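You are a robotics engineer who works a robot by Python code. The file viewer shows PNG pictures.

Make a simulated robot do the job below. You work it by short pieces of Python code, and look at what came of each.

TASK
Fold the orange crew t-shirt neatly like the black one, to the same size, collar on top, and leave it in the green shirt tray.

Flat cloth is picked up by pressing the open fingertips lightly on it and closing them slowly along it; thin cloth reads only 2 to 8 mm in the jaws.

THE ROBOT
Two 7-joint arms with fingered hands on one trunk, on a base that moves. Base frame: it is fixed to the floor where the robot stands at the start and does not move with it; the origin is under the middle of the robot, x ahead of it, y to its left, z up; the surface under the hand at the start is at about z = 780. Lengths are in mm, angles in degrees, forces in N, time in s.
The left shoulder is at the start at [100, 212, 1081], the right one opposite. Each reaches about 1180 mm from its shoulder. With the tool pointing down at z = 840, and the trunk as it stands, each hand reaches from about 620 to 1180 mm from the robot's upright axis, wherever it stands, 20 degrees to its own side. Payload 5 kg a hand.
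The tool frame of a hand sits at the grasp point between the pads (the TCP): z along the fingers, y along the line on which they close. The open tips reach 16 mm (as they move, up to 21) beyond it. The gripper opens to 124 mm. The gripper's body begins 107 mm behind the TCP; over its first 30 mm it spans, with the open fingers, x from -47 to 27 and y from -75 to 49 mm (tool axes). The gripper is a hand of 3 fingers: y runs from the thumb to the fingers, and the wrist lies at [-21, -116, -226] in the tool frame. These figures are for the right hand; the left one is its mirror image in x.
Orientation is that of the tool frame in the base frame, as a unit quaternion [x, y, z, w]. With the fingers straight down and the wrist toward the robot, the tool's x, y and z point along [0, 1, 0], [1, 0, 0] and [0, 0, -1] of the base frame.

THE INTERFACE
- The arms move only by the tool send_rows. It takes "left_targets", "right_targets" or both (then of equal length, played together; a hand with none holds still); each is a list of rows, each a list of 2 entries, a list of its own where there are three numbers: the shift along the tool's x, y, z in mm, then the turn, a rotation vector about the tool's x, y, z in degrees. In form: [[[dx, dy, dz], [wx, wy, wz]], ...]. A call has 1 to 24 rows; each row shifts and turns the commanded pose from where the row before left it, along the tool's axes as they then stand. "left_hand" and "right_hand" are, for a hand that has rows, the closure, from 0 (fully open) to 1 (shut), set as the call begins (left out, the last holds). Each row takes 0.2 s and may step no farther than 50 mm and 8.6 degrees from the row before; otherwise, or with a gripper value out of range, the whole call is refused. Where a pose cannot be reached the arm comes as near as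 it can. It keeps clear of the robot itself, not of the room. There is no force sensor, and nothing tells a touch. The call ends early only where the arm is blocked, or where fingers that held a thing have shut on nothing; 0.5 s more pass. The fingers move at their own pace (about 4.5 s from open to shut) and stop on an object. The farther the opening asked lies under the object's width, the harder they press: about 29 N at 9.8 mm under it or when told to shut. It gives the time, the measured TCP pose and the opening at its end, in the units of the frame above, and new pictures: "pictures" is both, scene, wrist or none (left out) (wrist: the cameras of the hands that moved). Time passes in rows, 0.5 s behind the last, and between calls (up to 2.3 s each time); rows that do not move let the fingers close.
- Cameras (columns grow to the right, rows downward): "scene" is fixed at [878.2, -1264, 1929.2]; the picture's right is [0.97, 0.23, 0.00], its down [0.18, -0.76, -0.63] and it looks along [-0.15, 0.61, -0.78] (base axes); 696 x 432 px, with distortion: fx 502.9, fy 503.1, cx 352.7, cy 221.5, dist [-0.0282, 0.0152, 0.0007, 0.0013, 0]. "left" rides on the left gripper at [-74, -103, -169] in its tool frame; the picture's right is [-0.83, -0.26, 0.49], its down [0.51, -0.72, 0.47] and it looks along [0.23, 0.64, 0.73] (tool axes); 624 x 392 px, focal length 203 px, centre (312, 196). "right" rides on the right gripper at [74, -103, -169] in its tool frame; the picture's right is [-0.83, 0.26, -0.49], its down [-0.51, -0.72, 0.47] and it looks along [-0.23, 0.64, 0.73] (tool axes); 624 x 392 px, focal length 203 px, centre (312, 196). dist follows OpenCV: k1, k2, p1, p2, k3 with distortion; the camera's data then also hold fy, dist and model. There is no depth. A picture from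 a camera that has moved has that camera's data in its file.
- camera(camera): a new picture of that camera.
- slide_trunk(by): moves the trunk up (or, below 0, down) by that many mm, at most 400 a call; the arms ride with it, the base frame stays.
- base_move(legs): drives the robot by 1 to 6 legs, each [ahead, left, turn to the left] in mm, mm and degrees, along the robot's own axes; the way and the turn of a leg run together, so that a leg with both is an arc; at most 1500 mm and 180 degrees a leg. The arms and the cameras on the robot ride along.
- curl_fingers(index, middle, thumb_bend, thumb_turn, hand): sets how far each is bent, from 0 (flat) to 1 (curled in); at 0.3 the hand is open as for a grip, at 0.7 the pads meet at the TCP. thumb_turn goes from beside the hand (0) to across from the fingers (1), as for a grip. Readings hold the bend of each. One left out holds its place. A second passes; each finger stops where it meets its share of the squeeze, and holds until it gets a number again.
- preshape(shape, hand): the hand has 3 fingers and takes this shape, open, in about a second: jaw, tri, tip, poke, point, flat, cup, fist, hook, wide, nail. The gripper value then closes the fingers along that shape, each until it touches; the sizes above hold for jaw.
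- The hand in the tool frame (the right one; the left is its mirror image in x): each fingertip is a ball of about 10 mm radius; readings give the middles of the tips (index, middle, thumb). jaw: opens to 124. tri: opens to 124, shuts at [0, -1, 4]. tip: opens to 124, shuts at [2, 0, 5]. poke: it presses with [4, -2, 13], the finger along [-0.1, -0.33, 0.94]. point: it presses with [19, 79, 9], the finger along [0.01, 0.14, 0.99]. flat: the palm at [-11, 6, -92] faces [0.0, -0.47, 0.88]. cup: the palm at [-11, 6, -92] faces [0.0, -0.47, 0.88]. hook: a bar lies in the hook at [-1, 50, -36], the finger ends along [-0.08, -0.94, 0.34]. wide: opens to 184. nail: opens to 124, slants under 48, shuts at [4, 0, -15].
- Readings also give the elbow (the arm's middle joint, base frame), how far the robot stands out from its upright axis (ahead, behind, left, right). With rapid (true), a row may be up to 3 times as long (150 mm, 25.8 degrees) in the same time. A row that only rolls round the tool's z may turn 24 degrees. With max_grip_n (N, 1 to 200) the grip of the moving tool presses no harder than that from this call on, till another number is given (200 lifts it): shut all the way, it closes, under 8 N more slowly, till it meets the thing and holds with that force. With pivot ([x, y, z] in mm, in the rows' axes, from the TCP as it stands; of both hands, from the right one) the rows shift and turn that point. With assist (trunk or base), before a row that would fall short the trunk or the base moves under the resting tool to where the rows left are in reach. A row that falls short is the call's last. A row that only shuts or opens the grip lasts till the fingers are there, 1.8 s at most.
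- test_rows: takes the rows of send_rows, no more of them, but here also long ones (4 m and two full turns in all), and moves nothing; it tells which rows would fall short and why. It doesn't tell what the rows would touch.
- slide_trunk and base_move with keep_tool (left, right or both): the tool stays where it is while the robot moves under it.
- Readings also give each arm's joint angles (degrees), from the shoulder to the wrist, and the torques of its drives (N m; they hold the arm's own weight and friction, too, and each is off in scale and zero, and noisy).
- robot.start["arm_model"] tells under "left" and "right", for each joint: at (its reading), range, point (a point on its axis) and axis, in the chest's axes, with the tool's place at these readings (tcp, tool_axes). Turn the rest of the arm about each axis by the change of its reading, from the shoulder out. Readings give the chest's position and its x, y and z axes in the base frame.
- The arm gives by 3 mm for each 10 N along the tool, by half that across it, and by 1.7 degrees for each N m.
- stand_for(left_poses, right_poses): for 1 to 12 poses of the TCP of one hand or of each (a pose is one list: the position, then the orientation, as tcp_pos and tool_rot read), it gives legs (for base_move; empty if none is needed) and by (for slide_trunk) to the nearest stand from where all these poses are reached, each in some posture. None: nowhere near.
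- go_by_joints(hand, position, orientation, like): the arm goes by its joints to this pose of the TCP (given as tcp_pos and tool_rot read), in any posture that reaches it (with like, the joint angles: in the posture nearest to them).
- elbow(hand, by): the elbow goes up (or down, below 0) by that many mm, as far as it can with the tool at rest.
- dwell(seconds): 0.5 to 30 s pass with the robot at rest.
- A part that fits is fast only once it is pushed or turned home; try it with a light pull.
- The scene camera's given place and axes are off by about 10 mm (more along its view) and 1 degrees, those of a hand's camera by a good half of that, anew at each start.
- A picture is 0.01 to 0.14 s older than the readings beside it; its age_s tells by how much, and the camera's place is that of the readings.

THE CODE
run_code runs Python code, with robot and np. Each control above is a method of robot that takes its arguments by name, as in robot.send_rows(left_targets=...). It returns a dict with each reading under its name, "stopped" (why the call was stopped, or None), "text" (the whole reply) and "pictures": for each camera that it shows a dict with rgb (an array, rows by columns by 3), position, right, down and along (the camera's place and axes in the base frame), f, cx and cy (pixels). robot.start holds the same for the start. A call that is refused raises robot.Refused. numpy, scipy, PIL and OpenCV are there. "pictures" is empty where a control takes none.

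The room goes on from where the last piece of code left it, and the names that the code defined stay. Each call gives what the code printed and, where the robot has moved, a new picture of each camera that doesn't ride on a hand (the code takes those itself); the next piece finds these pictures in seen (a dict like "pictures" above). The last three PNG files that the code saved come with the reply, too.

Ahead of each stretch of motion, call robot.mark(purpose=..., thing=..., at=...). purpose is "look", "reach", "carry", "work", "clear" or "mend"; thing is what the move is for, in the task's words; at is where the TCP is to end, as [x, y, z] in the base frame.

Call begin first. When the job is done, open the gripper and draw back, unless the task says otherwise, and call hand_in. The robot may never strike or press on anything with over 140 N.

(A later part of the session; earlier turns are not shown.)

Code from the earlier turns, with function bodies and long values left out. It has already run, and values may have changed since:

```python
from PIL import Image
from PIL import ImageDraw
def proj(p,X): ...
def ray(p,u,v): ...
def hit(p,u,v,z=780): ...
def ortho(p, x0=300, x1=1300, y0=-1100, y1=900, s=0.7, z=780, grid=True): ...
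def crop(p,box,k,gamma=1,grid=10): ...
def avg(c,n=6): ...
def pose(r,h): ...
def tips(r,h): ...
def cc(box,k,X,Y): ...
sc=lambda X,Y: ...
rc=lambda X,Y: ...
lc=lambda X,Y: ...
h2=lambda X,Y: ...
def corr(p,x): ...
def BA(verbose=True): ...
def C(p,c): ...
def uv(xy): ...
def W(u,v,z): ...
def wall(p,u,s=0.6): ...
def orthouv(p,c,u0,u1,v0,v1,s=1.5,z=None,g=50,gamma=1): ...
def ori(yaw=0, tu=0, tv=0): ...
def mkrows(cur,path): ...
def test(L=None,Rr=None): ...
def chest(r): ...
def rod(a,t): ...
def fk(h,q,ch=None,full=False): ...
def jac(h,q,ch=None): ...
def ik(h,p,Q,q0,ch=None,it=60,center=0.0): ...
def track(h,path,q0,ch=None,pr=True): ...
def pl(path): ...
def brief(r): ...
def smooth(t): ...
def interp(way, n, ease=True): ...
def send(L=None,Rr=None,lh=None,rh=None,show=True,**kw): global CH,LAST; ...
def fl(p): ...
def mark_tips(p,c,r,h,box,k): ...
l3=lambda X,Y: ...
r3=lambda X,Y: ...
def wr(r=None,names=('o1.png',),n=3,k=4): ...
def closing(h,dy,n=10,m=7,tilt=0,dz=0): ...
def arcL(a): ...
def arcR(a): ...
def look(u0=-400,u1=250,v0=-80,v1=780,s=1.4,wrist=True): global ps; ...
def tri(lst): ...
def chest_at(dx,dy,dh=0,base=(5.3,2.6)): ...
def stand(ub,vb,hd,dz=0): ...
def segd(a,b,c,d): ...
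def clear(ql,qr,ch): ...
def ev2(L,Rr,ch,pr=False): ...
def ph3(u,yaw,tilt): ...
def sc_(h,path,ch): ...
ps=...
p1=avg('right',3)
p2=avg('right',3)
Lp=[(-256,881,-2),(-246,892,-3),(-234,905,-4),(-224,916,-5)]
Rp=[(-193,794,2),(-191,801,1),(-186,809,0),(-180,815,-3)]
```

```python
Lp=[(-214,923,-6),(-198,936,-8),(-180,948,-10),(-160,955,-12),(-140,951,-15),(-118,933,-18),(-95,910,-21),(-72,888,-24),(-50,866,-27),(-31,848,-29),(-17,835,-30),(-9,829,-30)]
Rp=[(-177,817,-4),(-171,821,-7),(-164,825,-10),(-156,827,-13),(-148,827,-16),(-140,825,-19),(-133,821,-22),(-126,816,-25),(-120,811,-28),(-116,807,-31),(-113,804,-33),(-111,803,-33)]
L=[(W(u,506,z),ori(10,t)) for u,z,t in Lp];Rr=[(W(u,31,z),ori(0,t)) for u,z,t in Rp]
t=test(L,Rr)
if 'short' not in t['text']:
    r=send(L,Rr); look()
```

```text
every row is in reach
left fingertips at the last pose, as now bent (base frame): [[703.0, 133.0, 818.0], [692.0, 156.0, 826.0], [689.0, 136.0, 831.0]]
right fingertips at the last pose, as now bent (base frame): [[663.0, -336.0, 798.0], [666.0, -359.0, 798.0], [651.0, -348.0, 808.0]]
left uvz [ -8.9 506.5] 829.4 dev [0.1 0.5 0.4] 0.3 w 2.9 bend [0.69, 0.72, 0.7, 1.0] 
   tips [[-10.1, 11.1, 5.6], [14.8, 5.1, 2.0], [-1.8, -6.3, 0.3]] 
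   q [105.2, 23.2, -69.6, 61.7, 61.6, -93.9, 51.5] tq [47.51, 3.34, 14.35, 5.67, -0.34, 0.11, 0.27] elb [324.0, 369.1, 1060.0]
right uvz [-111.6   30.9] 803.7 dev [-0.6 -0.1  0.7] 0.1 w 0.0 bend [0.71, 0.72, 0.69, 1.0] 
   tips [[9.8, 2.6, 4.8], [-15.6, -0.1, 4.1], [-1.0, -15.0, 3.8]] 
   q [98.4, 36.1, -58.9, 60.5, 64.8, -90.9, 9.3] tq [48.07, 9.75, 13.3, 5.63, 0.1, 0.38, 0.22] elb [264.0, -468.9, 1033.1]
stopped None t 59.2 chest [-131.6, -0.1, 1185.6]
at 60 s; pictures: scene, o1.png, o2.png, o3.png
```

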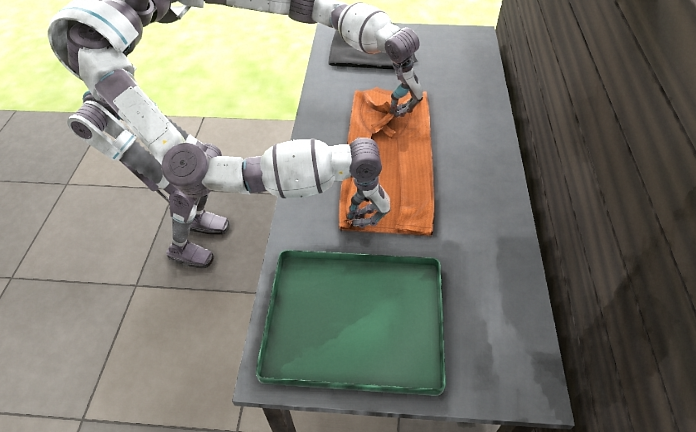

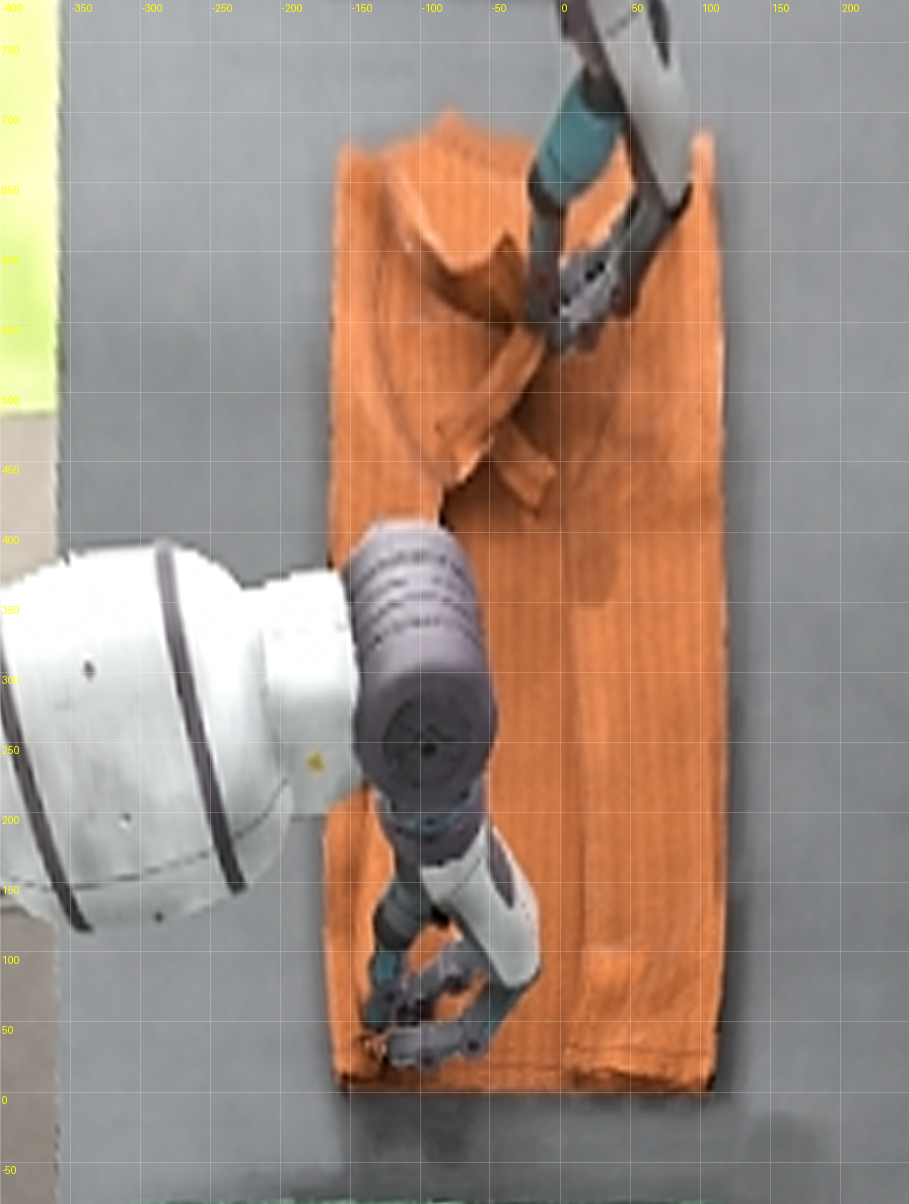

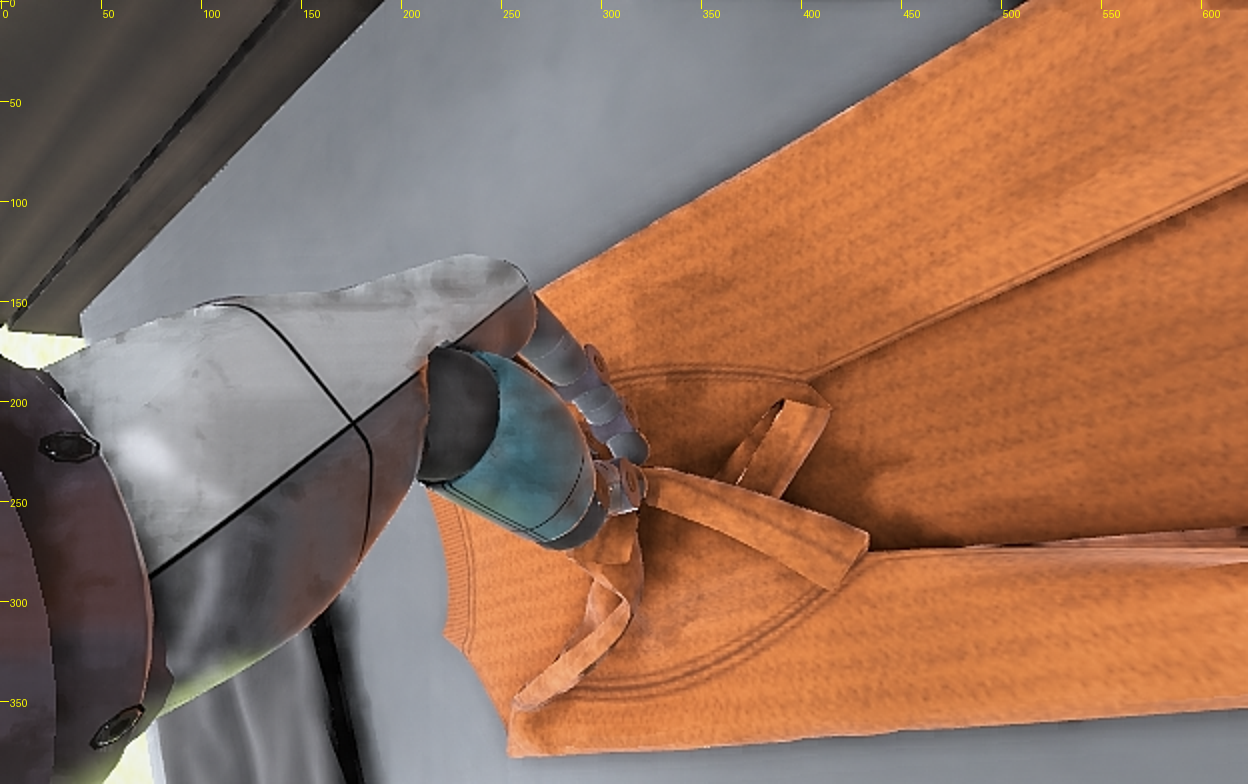

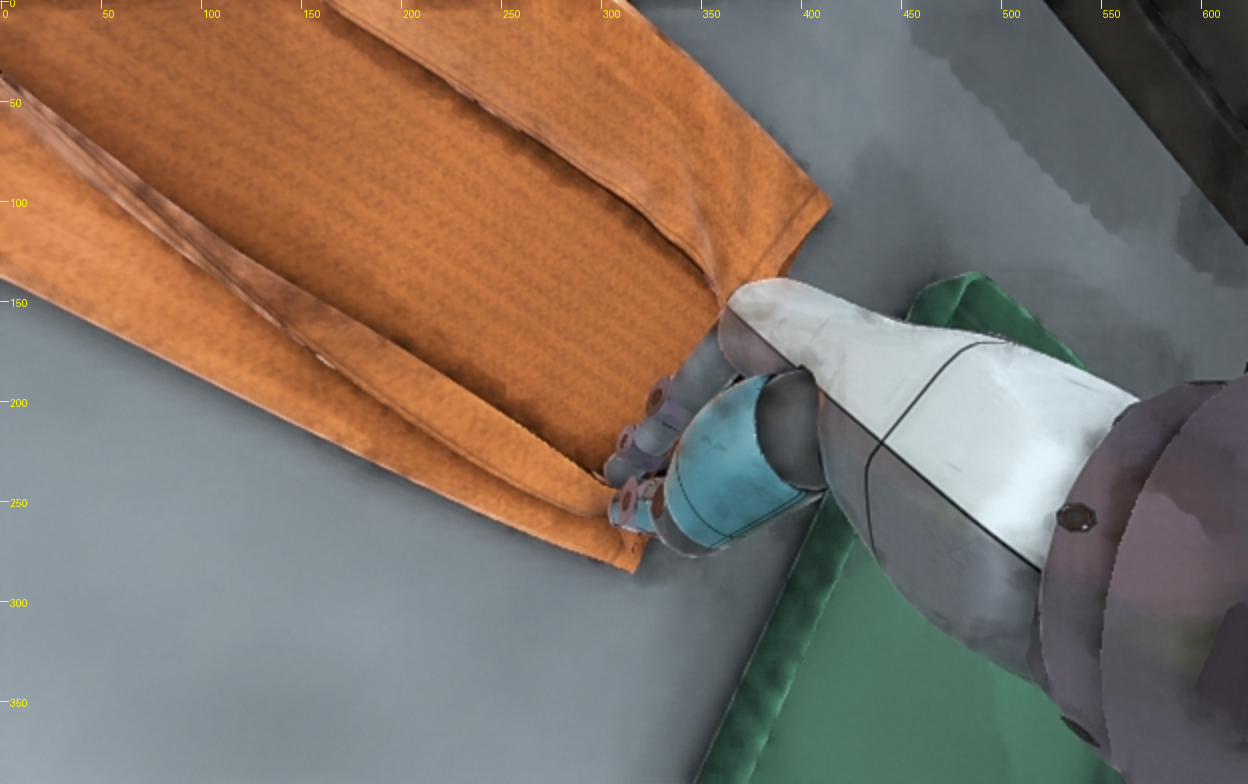

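```python
Lp=[(-3,827,-30),(7,825,-30),(17,823,-30),(25,821,-30),(28,820,-30)]
Rp=[(-107,803,-33),(-100,803,-33),(-93,803,-33),(-87,803,-33),(-85,803,-33)]
L=[(W(u,506-i,z),ori(10,t)) for i,(u,z,t) in enumerate(Lp)];Rr=[(W(u,30,z),ori(0,t)) for u,z,t in Rp]
r=send(L,Rr); look()
```

```text
left uvz [ 27.8 502.3] 820.1 dev [-0.2  0.3  0.1] 0.1 w 2.9 bend [0.69, 0.72, 0.7, 1.0] 
   tips [[-10.1, 11.1, 5.6], [14.8, 5.1, 2.0], [-1.8, -6.3, 0.3]] 
   q [106.7, 18.1, -69.6, 49.9, 60.4, -91.1, 45.8] tq [50.01, 2.62, 12.12, 6.24, -0.37, 0.2, 0.26] elb [339.0, 328.2, 1068.1]
right uvz [-85.1  30.6] 802.5 dev [-0.1  0.6 -0.5] 0.1 w 0.0 bend [0.71, 0.72, 0.69, 1.0] 
   tips [[9.8, 2.6, 4.8], [-15.6, -0.1, 4.1], [-1.0, -15.0, 3.8]] 
   q [100.5, 32.2, -59.1, 52.8, 63.8, -89.8, 6.0] tq [50.63, 8.7, 12.09, 6.08, 0.16, 0.27, 0.16] elb [284.9, -441.0, 1041.1]
stopped None t 61.0 chest [-131.5, -0.1, 1185.6]
at 61 s; pictures: scene, o1.png, o2.png, o3.png
```

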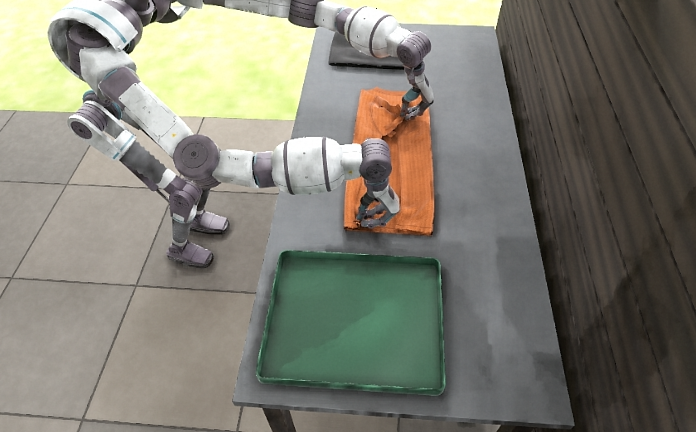

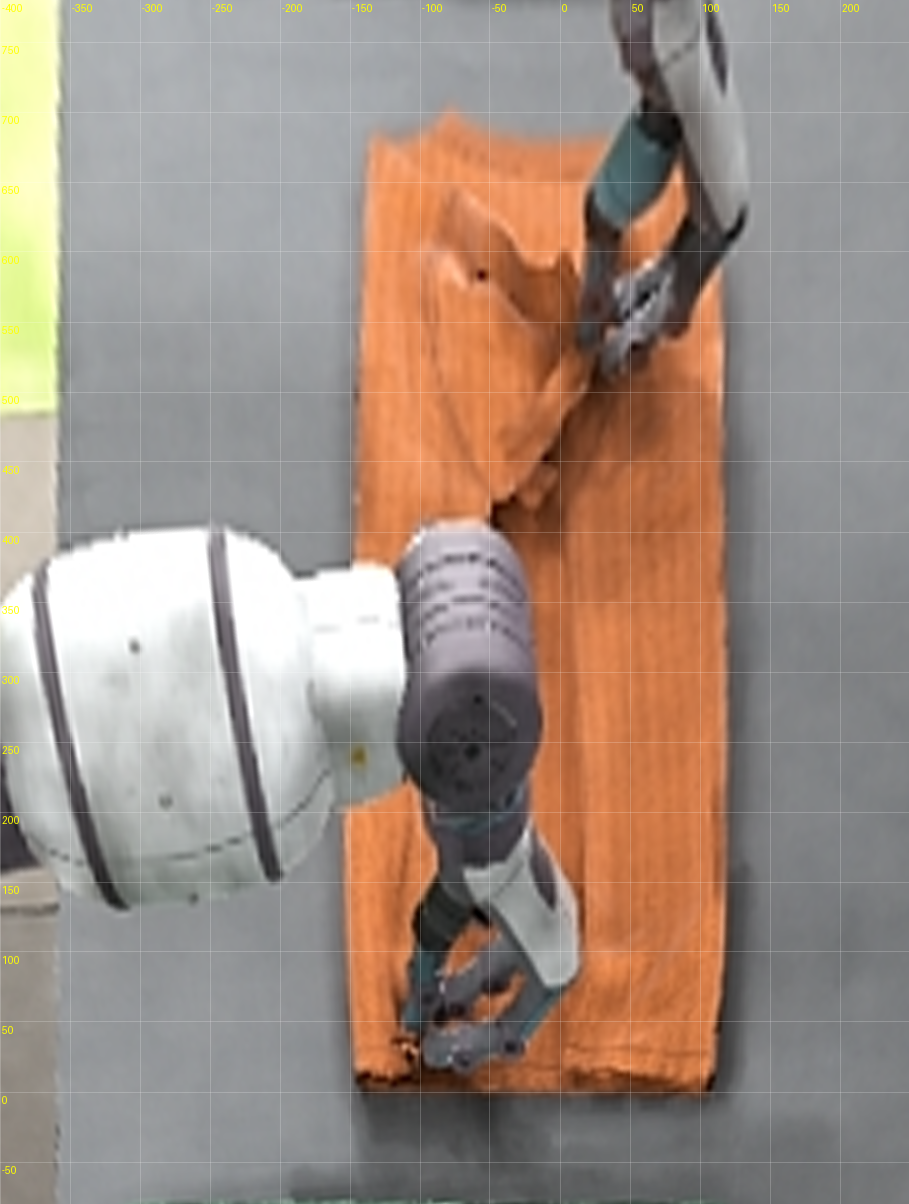

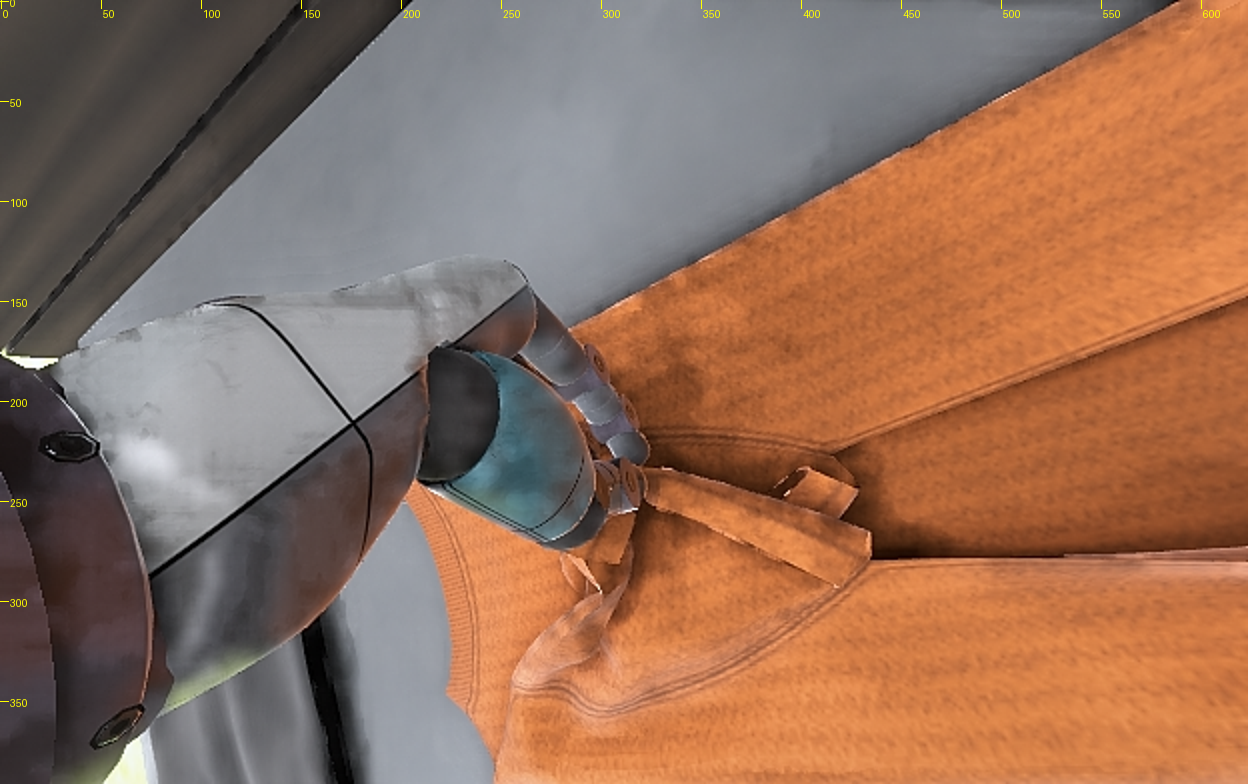

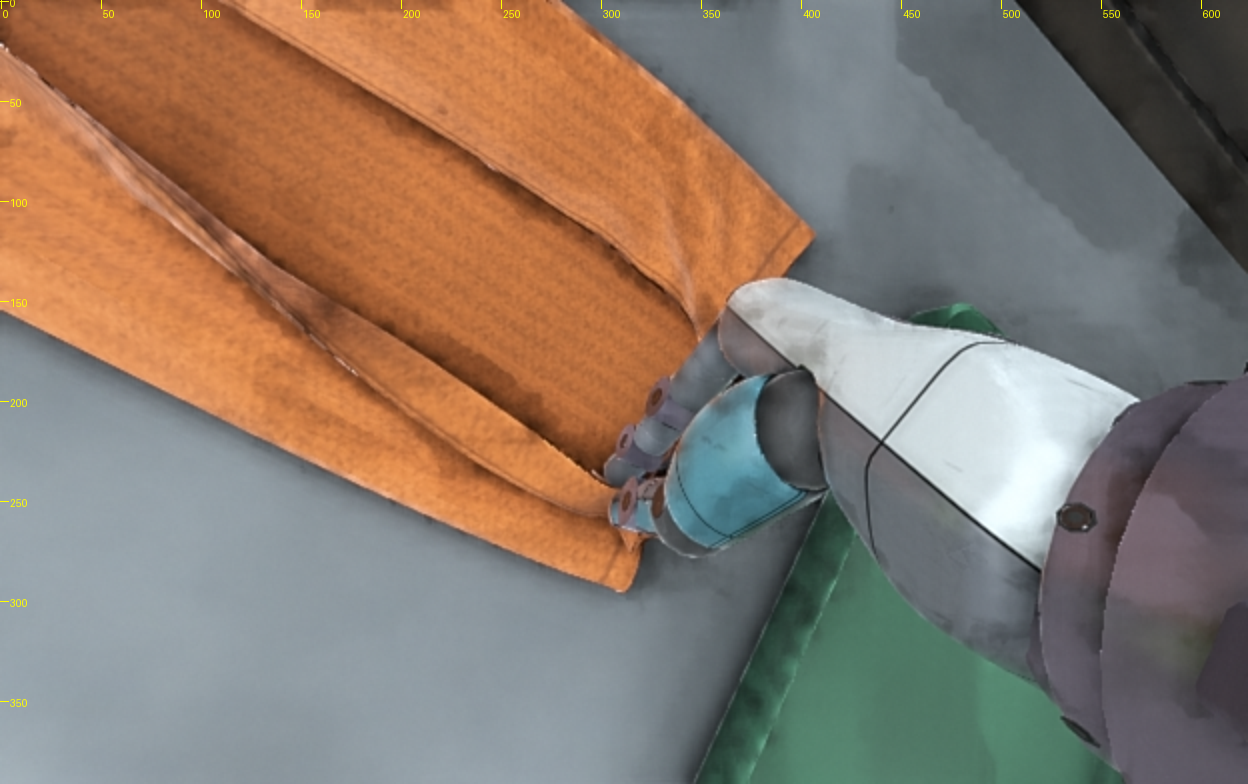

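```python
robot.mark(purpose='clear',thing='orange t-shirt, near side laid down',at=fl(W(30,502,885)))
Lp=[(28,821,-30),(28,823,-30),(28,825,-29),(28,827,-27),(29,831,-24),(30,840,-20),(30,855,-14),(28,872,-8),(25,885,-3),(24,890,0)]
Rp=[(-85,804,-33),(-85,806,-33),(-85,808,-31),(-85,810,-29),(-85,813,-25),(-85,820,-20),(-86,830,-14),(-88,840,-8),(-92,846,-3),(-95,848,0)]
L=[(W(u,502,z),ori(10,t)) for u,z,t in Lp];Rr=[(W(u,30,z),ori(0,t)) for u,z,t in Rp]
r=send(L,Rr,.67,.67); look()
```

```text
left uvz [ 23.5 502.2] 890.9 dev [-0.5  0.2  0.9] 0.3 w 41.3 bend [0.57, 0.57, 0.57, 1.0] 
   tips [[-7.4, 30.0, 4.5], [14.8, 30.2, 4.6], [0.6, -30.9, 3.8]] 
   q [106.2, 31.8, -73.4, 83.9, 41.7, -82.9, 68.6] tq [44.43, 3.05, 17.78, 4.5, -1.03, 0.34, 0.28] elb [298.0, 434.0, 1073.0]
right uvz [-95.9  29.3] 848.1 dev [-0.9 -0.7  0.1] 0.2 w 41.3 bend [0.57, 0.57, 0.56, 1.0] 
   tips [[8.3, 30.6, 5.0], [-15.7, 29.4, 5.1], [1.2, -31.2, 3.3]] 
   q [87.5, 50.3, -51.2, 87.8, 55.4, -64.9, 21.4] tq [40.52, 13.91, 16.89, 5.02, -0.05, 1.2, 0.2] elb [168.9, -562.1, 1010.9]
stopped None t 63.8 chest [-131.8, -0.1, 1186.1]
at 64 s; pictures: scene, o1.png, o2.png, o3.png
```

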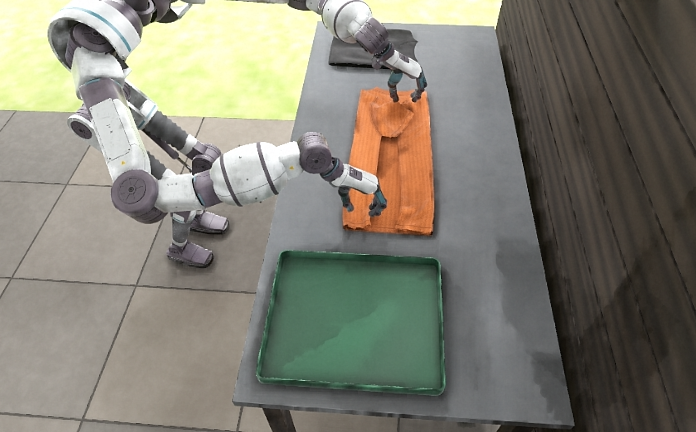

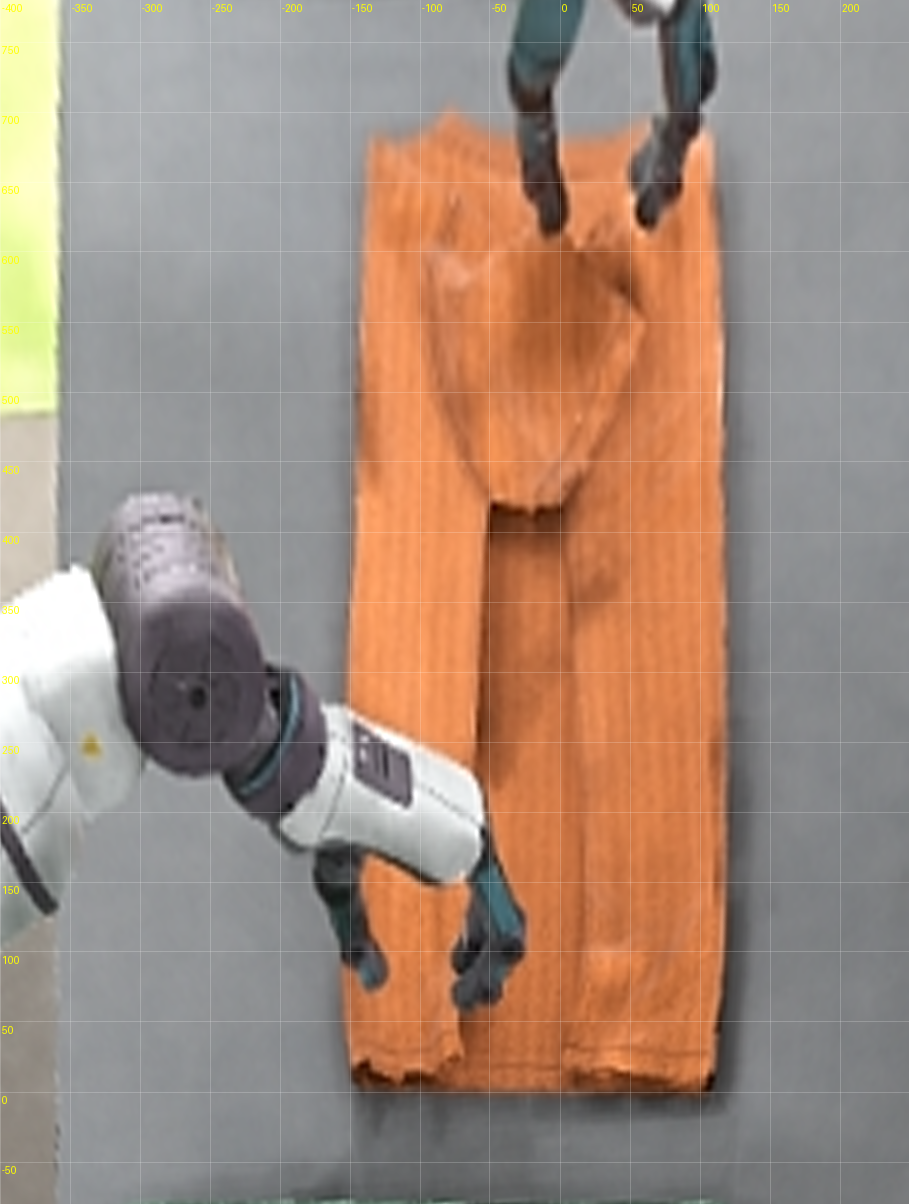

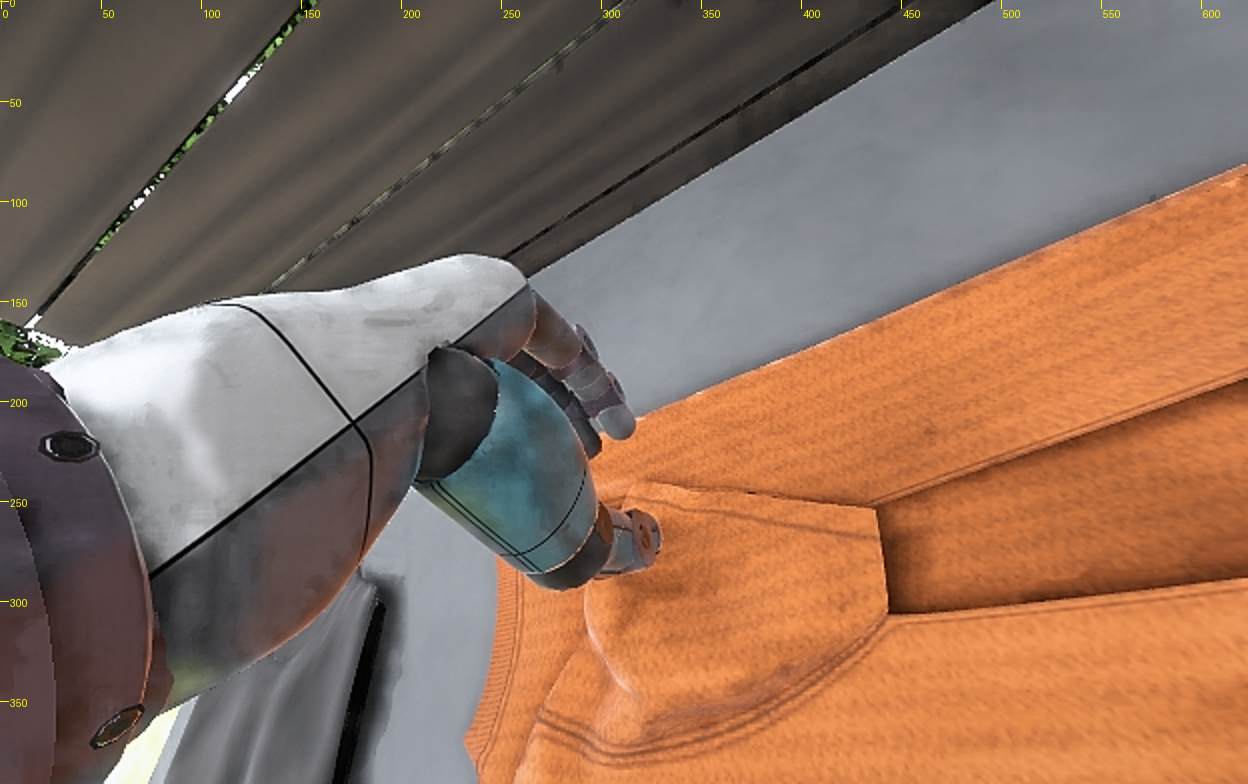

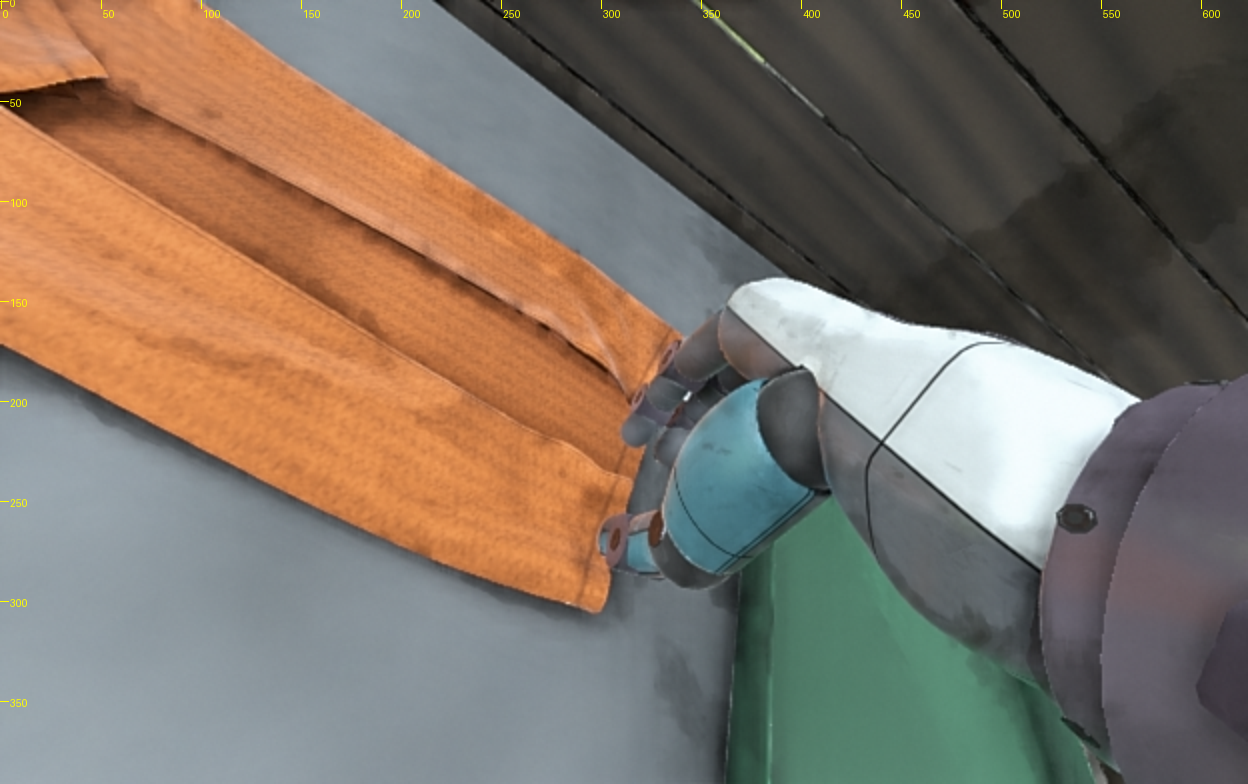

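```python
def ph3(u,yaw,tilt): return [(W(u,35,795),ori(yaw)),(W(u,200,950),ori(yaw,0,-tilt/4)),(W(u,350,1090),ori(yaw,0,-tilt/2)),(W(u,500,960),ori(yaw,0,-tilt*.75)),(W(u,650,815),ori(yaw,0,-tilt))]
for st in [(-730,430,-9),(-710,430,-9),(-710,400,-9),(-710,460,-18),(-740,380,-9)]:
    ch=stand(*st); print('== stand',st,'(err,margL,margR,clear,elbowz)')
    print(' p3',ev2(ph3(85,-85,35),ph3(-125,85,30),ch,st==(-710,430,-9)))
    for yw in(90,75):
        print(' grabA',yw,ev2([(W(90,375,805),ori(-90,0,15)),(W(90,450,1000),ori(-90,0,10)),(W(90,500,1190),ori(-90,0,0))],[(W(-125,375,800),ori(-yw,0,15)),(W(-125,450,1000),ori(-yw,0,15)),(W(-125,500,1190),ori(-yw,0,10))],ch,st==(-710,430,-9)))
for st in [(-800,-280,0),(-800,-280,-9),(-800,-150,-9),(-800,-100,-20),(-760,0,-25),(-760,100,-30)]:
    ch=stand(*st); print('== tray stand',st)
    print(ev2([(W(u,-175,z),ori(0,t)) for u,z,t in[(90,1170,0),(-90,980,15),(-260,830,30)]],[(W(u,-385,z),ori(10,t)) for u,z,t in[(90,1170,0),(-90,980,15),(-260,830,30)]],ch))
```

```text
== stand (-730, 430, -9) (err,margL,margR,clear,elbowz)
 p3 [(0, 20, 41, 87, 1025), (0, 43, 33, 88, 1039), (0, 41, 31, 88, 1067), (0, 40, 35, 89, 951), (0, 30, 16, 51, 886)]
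 grabA 90 [(0, 40, 1, 17, 1045), (0, 32, 3, 19, 1142), (0, 24, 8, 25, 1209)]
 grabA 75 [(0, 40, 12, 47, 1045), (0, 32, 11, 47, 1142), (0, 24, 9, 49, 1209)]
== stand (-710, 430, -9) (err,margL,margR,clear,elbowz)
    [101.  -1. -70.  53.  80. -60. -31.] [ 81.  63. -56. 101. 106. -73. -66.]
    [102.  21. -60.  80.  87. -66. -26.] [106.  53. -69. 114. 101. -77. -35.]
    [102.  35. -47.  89. 100. -73. -30.] [125.  34. -74. 111. 104. -84. -15.]
    [ 78.  43. -28.  90. 106. -74. -49.] [121.  15. -85. 105.  90. -80.  -4.]
    [ 61.  41. -11.  74. 112. -85. -74.] [112.  -7. -93.  86.  78. -81.  -1.]
 p3 [(0, 22, 42, 87, 1019), (0, 44, 30, 88, 1036), (0, 42, 31, 88, 1063), (0, 41, 35, 89, 946), (0, 30, 16, 54, 878)]
    [102.  31. -75.  81.  86. -74. -36.] [ 120.   20. -104.  111.   80.  -99.  172.]
    [115.  40. -71.  86. 100. -82. -36.] [ 148.   10. -108.  107.  109.  -92.  171.]
    [124.  43. -63.  80. 111. -90. -38.] [ 162.    3. -102.   93.  123. -107.  163.]
 grabA 90 [(6, 41, 0, 18, 1044), (0, 33, 1, 19, 1141), (0, 25, 8, 25, 1206)]
    [102.  31. -75.  81.  86. -74. -36.] [ 116.   22. -101.  116.   69. -101.  162.]
    [115.  40. -71.  86. 100. -82. -36.] [ 144.   13. -103.  112.   98.  -95.  163.]
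    [124.  43. -63.  80. 111. -90. -38.] [ 160.    5.  -98.   98.  113. -106.  153.]
 grabA 75 [(0, 41, 10, 47, 1044), (0, 33, 9, 47, 1141), (0, 25, 9, 49, 1206)]
== stand (-710, 400, -9) (err,margL,margR,clear,elbowz)
 p3 [(0, 26, 41, 87, 1010), (0, 47, 29, 88, 1034), (0, 41, 31, 88, 1062), (0, 39, 34, 89, 949), (0, 28, 13, 46, 886)]
 grabA 90 [(11, 41, 0, 19, 1046), (0, 32, 0, 19, 1141), (0, 24, 8, 25, 1205)]
 grabA 75 [(0, 41, 8, 47, 1046), (0, 32, 8, 47, 1141), (0, 24, 9, 49, 1205)]
== stand (-710, 460, -18) (err,margL,margR,clear,elbowz)
 p3 [(0, 31, 37, 87, 1007), (0, 50, 36, 88, 1033), (0, 44, 31, 88, 1062), (0, 43, 31, 89, 940), (0, 32, 10, 63, 865)]
 grabA 90 [(0, 42, 4, 17, 1046), (0, 34, 6, 19, 1138), (0, 25, 8, 25, 1197)]
 grabA 75 [(0, 42, 16, 47, 1046), (0, 34, 14, 47, 1138), (0, 25, 10, 49, 1197)]
== stand (-740, 380, -9) (err,margL,margR,clear,elbowz)
 p3 [(0, 26, 42, 87, 1015), (0, 47, 33, 88, 1036), (0, 39, 31, 88, 1067), (0, 36, 31, 89, 960), (0, 26, 9, 33, 905)]
 grabA 90 [(2, 40, 0, 17, 1048), (0, 31, 3, 19, 1143), (0, 22, 7, 25, 1212)]
 grabA 75 [(0, 40, 11, 47, 1048), (0, 31, 11, 41, 1143), (0, 22, 8, 41, 1212)]
== tray stand (-800, -280, 0)
[(0, 30, 32, 32, 1232), (0, 16, 16, 32, 1104), (31, 0, 0, 39, 814)]
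== tray stand (-800, -280, -9)
[(0, 27, 34, 32, 1238), (0, 11, 22, 32, 1097), (65, 0, 1, 60, 838)]
== tray stand (-800, -150, -9)
[(0, 26, 35, 32, 1222), (0, 17, 21, 32, 1083), (0, 1, 0, 32, 701)]
== tray stand (-800, -100, -20)
[(0, 23, 37, 32, 1225), (0, 14, 29, 32, 1065), (0, 0, 6, 32, 700)]
== tray stand (-760, 0, -25)
[(0, 20, 37, 32, 1220), (0, 12, 30, 32, 1059), (0, 6, 9, 32, 698)]
== tray stand (-760, 100, -30)
[(0, 19, 36, 32, 1225), (0, 12, 40, 32, 1048), (9, 0, 19, 31, 995)]
at 64 s; pictures: none, as the robot has not moved
```

```python
robot.mark(purpose='reach',thing='orange t-shirt, both hem corners',at=fl(W(-125,35,795)))
r=robot.base_move(legs=[[186,-30,0]],keep_tool='both'); LAST=r; CH=chest(r)
brief(r); print(r['robot x, y, heading'])
CMD={h:pose(r,h) for h in('left','right')}
ps={c:avg(c,6) for c in('scene','right')}
a=orthouv(ps['scene'],'scene',-220,180,-60,200,s=2.5,z=786,g=20);b=orthouv(ps['right'],'right',-220,180,-60,200,s=2.5,z=781,g=20)
Image.fromarray(np.vstack([a,b])).save('o1.png')
```

```text
left uvz [ 27.5 501.3] 890.3 dev [ 3.5 -0.7  0.3] 0.4 w 41.3 bend [0.57, 0.57, 0.57, 1.0] 
   tips [[-7.4, 30.0, 4.5], [14.8, 30.2, 4.6], [0.6, -30.9, 3.8]] 
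   q [100.5, 47.3, -72.1, 116.6, 41.3, -94.0, 81.3] tq [34.32, 6.64, 17.49, 4.38, -1.24, 0.11, 0.38] elb [407.0, 509.0, 1061.1]
right uvz [-91.5  29.2] 848.4 dev [ 3.5 -0.8  0.4] 0.1 w 41.3 bend [0.57, 0.57, 0.56, 1.0] 
   tips [[8.3, 30.6, 5.0], [-15.7, 29.4, 5.1], [1.2, -31.2, 3.3]] 
   q [75.7, 66.9, -49.1, 119.3, 51.4, -66.4, 40.4] tq [28.32, 19.38, 16.6, 3.35, -0.46, 1.11, 0.28] elb [241.0, -672.0, 1039.2]
stopped None t 68.6 chest [58.8, -30.6, 1186.2]
[-8.4, -32.7, -0.2]
at 69 s; pictures: scene, o1.png
```

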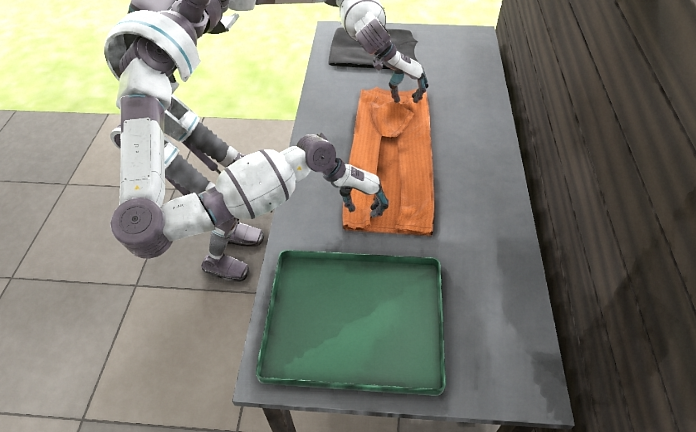

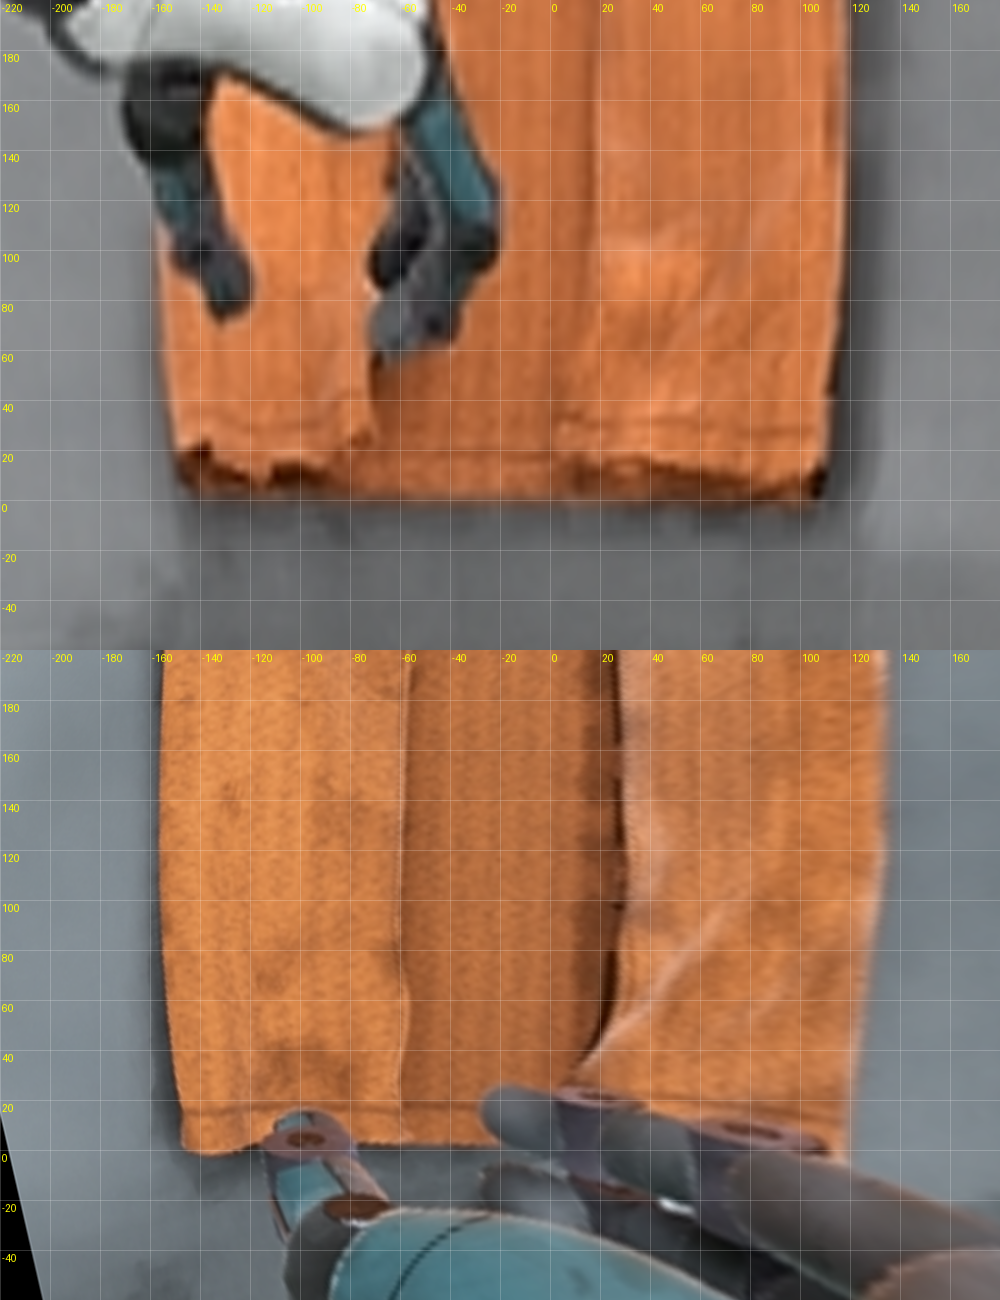

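```python
L=interp([CMD['left'],(W(70,120,868),ori(-75,0,4)),(W(76,26,826),ori(-90,0,6))],18)
Rr=interp([CMD['right'],(W(-118,26,817),ori(90,0,6))],18)
t=test(L,Rr)
if 'short' not in t['text']:
    r=send(L,Rr,.595,.595)
    ps={c:avg(c,4) for c in('scene','left','right')}
    def mk(p,c,h,box,k,zc):
        im=crop(p,box,k,grid=20); d=ImageDraw.Draw(im); q=C(p,c)
        for t in tips(LAST,h):
            for X,col in((t,'cyan'),(np.array([t[0],t[1],zc]),'lime')):
                x,y=(proj(q,X)-box[:2])*k; d.ellipse([x-3,y-3,x+3,y+3],outline=col)
        return im
    Image.fromarray(np.hstack([mk(ps['left'],'left','left',(220,150,420,350),4,787),mk(ps['right'],'right','right',(210,150,410,350),4,777)])).save('o1.png')
    a=orthouv(ps['left'],'left',-220,180,-60,200,s=2.5,z=789,g=20);b=orthouv(ps['right'],'right',-220,180,-60,200,s=2.5,z=779,g=20)
    Image.fromarray(np.vstack([a,b])).save('o2.png')
    for h in('left','right'): print(uv(tips(LAST,h)).round())
```

```text
every row is in reach
left fingertips at the last pose, as now bent (base frame): [[848.0, -352.0, 818.0], [871.0, -348.0, 818.0], [847.0, -291.0, 825.0]]
right fingertips at the last pose, as now bent (base frame): [[647.0, -323.0, 815.0], [671.0, -319.0, 815.0], [665.0, -382.0, 811.0]]
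left uvz [75.9 26.5] 825.2 dev [-0.1  0.5 -0.8] 0.3 w 48.8 bend [0.54, 0.54, 0.56, 1.0] 
   tips [[-7.7, 34.9, 4.8], [14.6, 34.5, 4.9], [0.7, -35.8, 3.9]] 
   q [109.9, -8.7, -80.7, 39.1, 93.3, -62.9, -38.8] tq [48.19, -2.18, 11.65, 5.25, 0.7, 0.7, 0.37] elb [534.9, 72.8, 1086.9]
right uvz [-118.5   26.1] 817.2 dev [-0.5  0.1  0.2] 0.1 w 48.5 bend [0.54, 0.54, 0.55, 1.0] 
   tips [[8.4, 34.9, 4.9], [-16.1, 33.7, 5.0], [0.1, -36.6, 3.1]] 
   q [78.4, 59.3, -47.9, 92.7, 111.3, -82.1, -75.6] tq [33.29, 19.22, 16.41, 4.64, 1.51, 0.16, 0.31] elb [286.9, -640.1, 1011.1]
stopped None t 72.7 chest [58.9, -30.3, 1186.4]
[[68. -8.]
 [90. -7.]
 [77. 63.]]
[[-127.   61.]
 [-102.   60.]
 [-119.  -10.]]
at 73 s; pictures: scene, o1.png, o2.png
```

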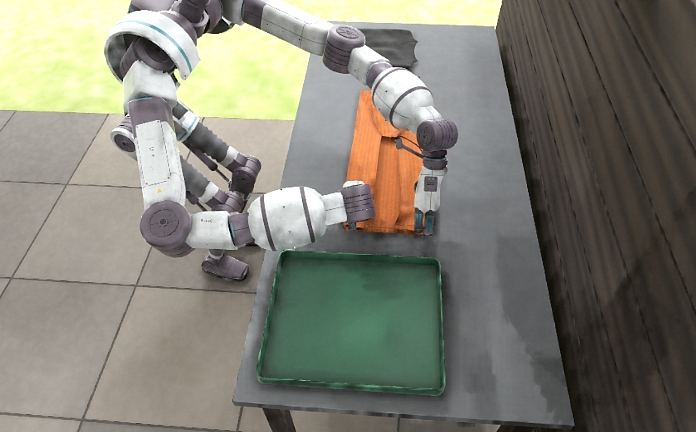

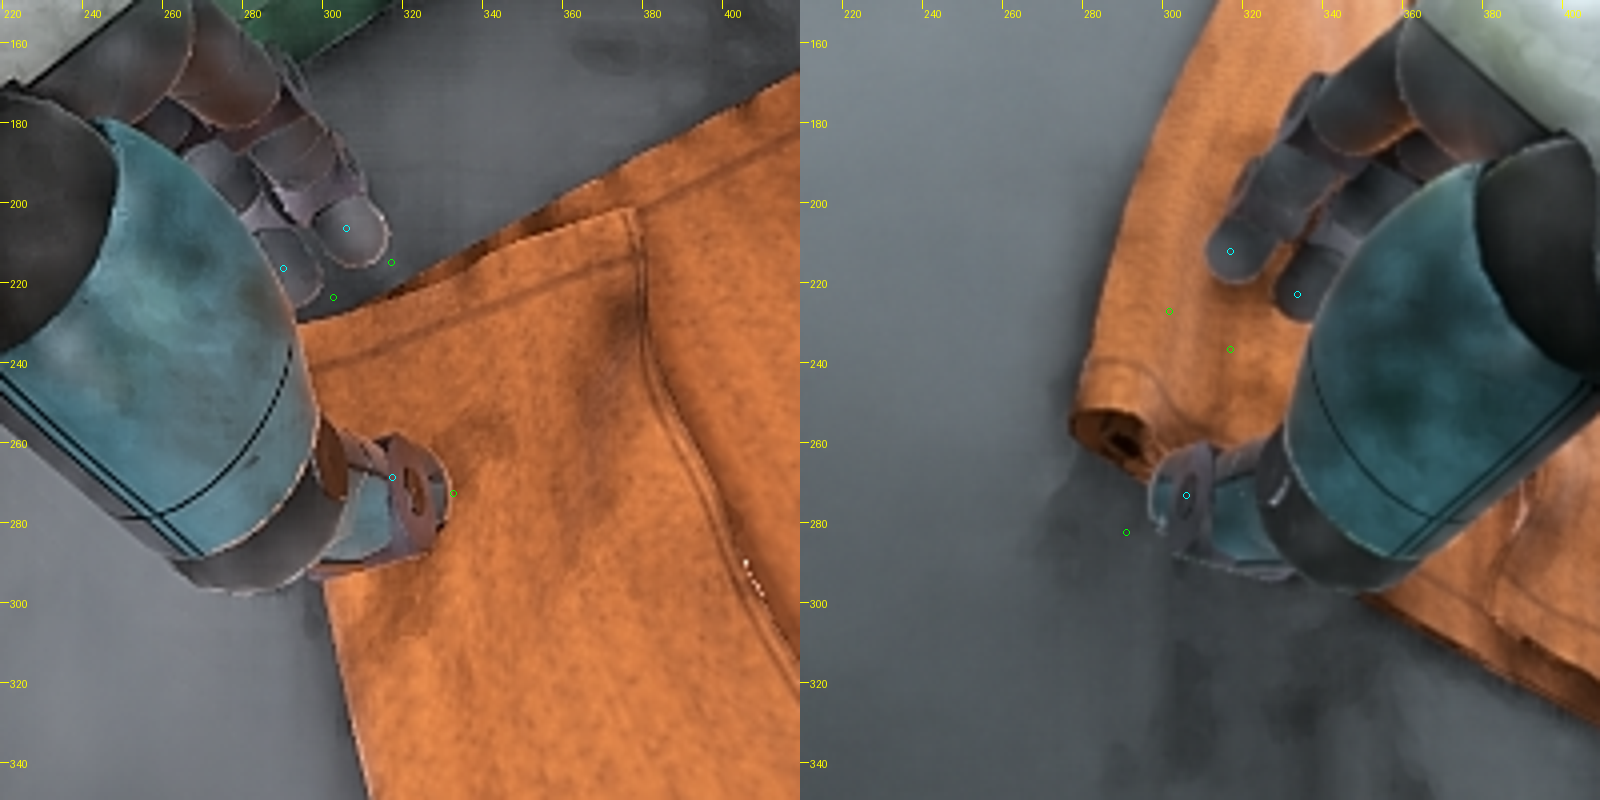

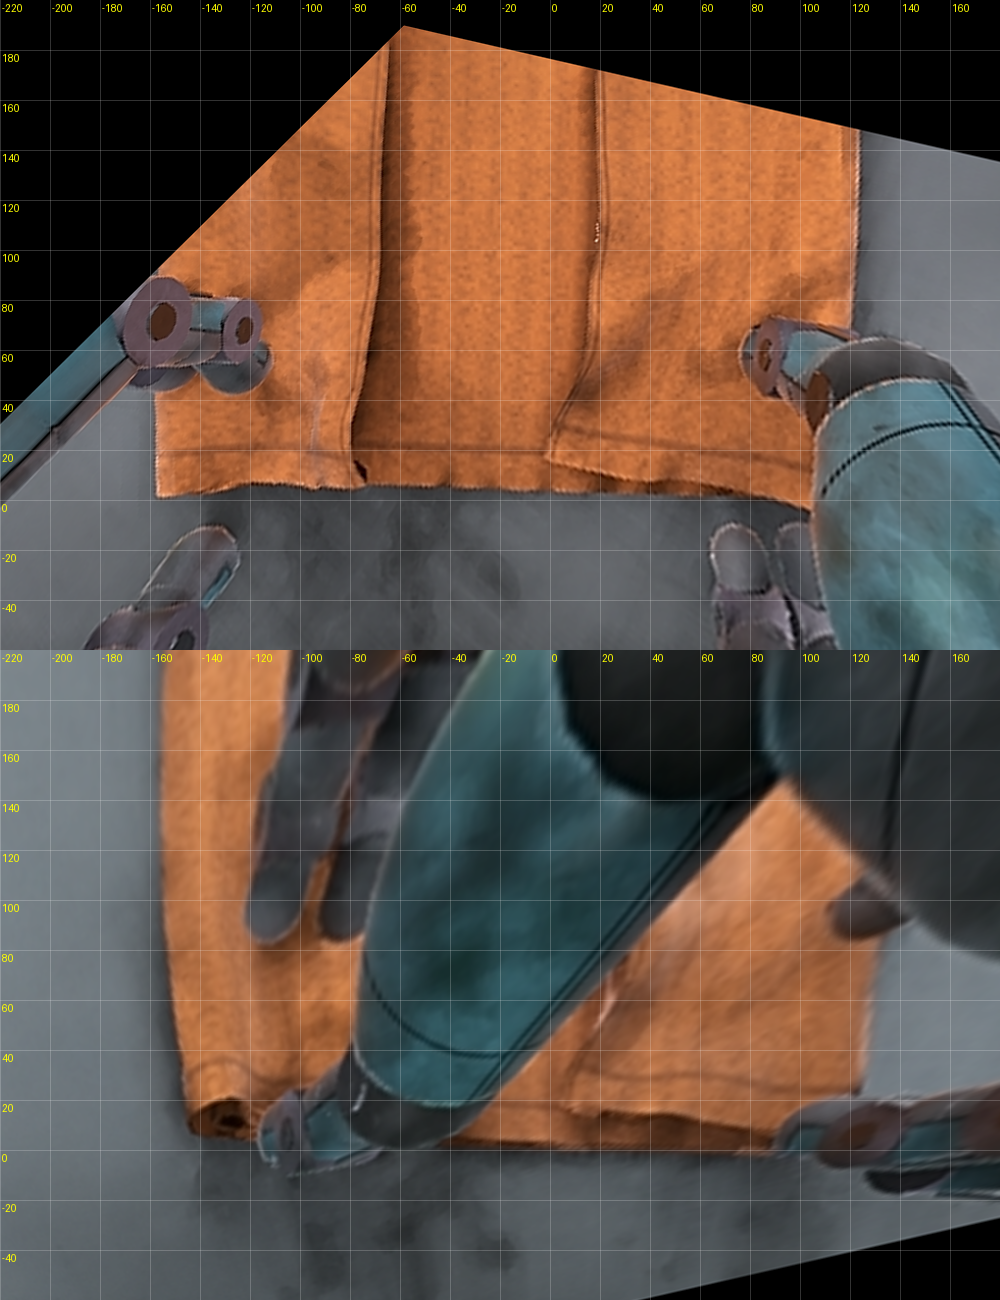

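```python
L=interp([CMD['left'],(W(79,28,797),ori(-90,0,6))],5)
Rr=interp([CMD['right'],(W(-121,31,786),ori(90,0,6))],5)
r=send(L,Rr); ps=wr()
```

```text
left uvz [77.4 27.3] 803.1 dev [-1.6 -0.7  6.1] 0.6 w 51.1 bend [0.54, 0.55, 0.54, 1.0] 
   tips [[-7.8, 34.7, 4.1], [14.5, 33.8, 4.1], [0.7, -35.8, 3.9]] 
   q [108.2, -9.2, -80.3, 37.6, 92.5, -61.4, -40.6] tq [39.17, -1.17, 7.21, 3.4, -0.21, -0.7, 0.25] elb [531.9, 69.0, 1072.9]
right uvz [-121.    29.9] 795.3 dev [-0.  -1.1  9.3] 1.0 w 49.7 bend [0.54, 0.54, 0.54, 1.0] 
   tips [[8.4, 34.9, 4.9], [-16.1, 33.7, 5.0], [-0.9, -35.7, 4.1]] 
   q [77.8, 59.2, -49.6, 92.8, 109.9, -80.1, -76.2] tq [22.04, 16.75, 8.18, 3.0, 0.26, 0.15, 0.13] elb [286.0, -639.1, 1006.0]
stopped None t 74.2 chest [56.6, -29.8, 1185.5]
at 74 s; pictures: scene, o1.png
```

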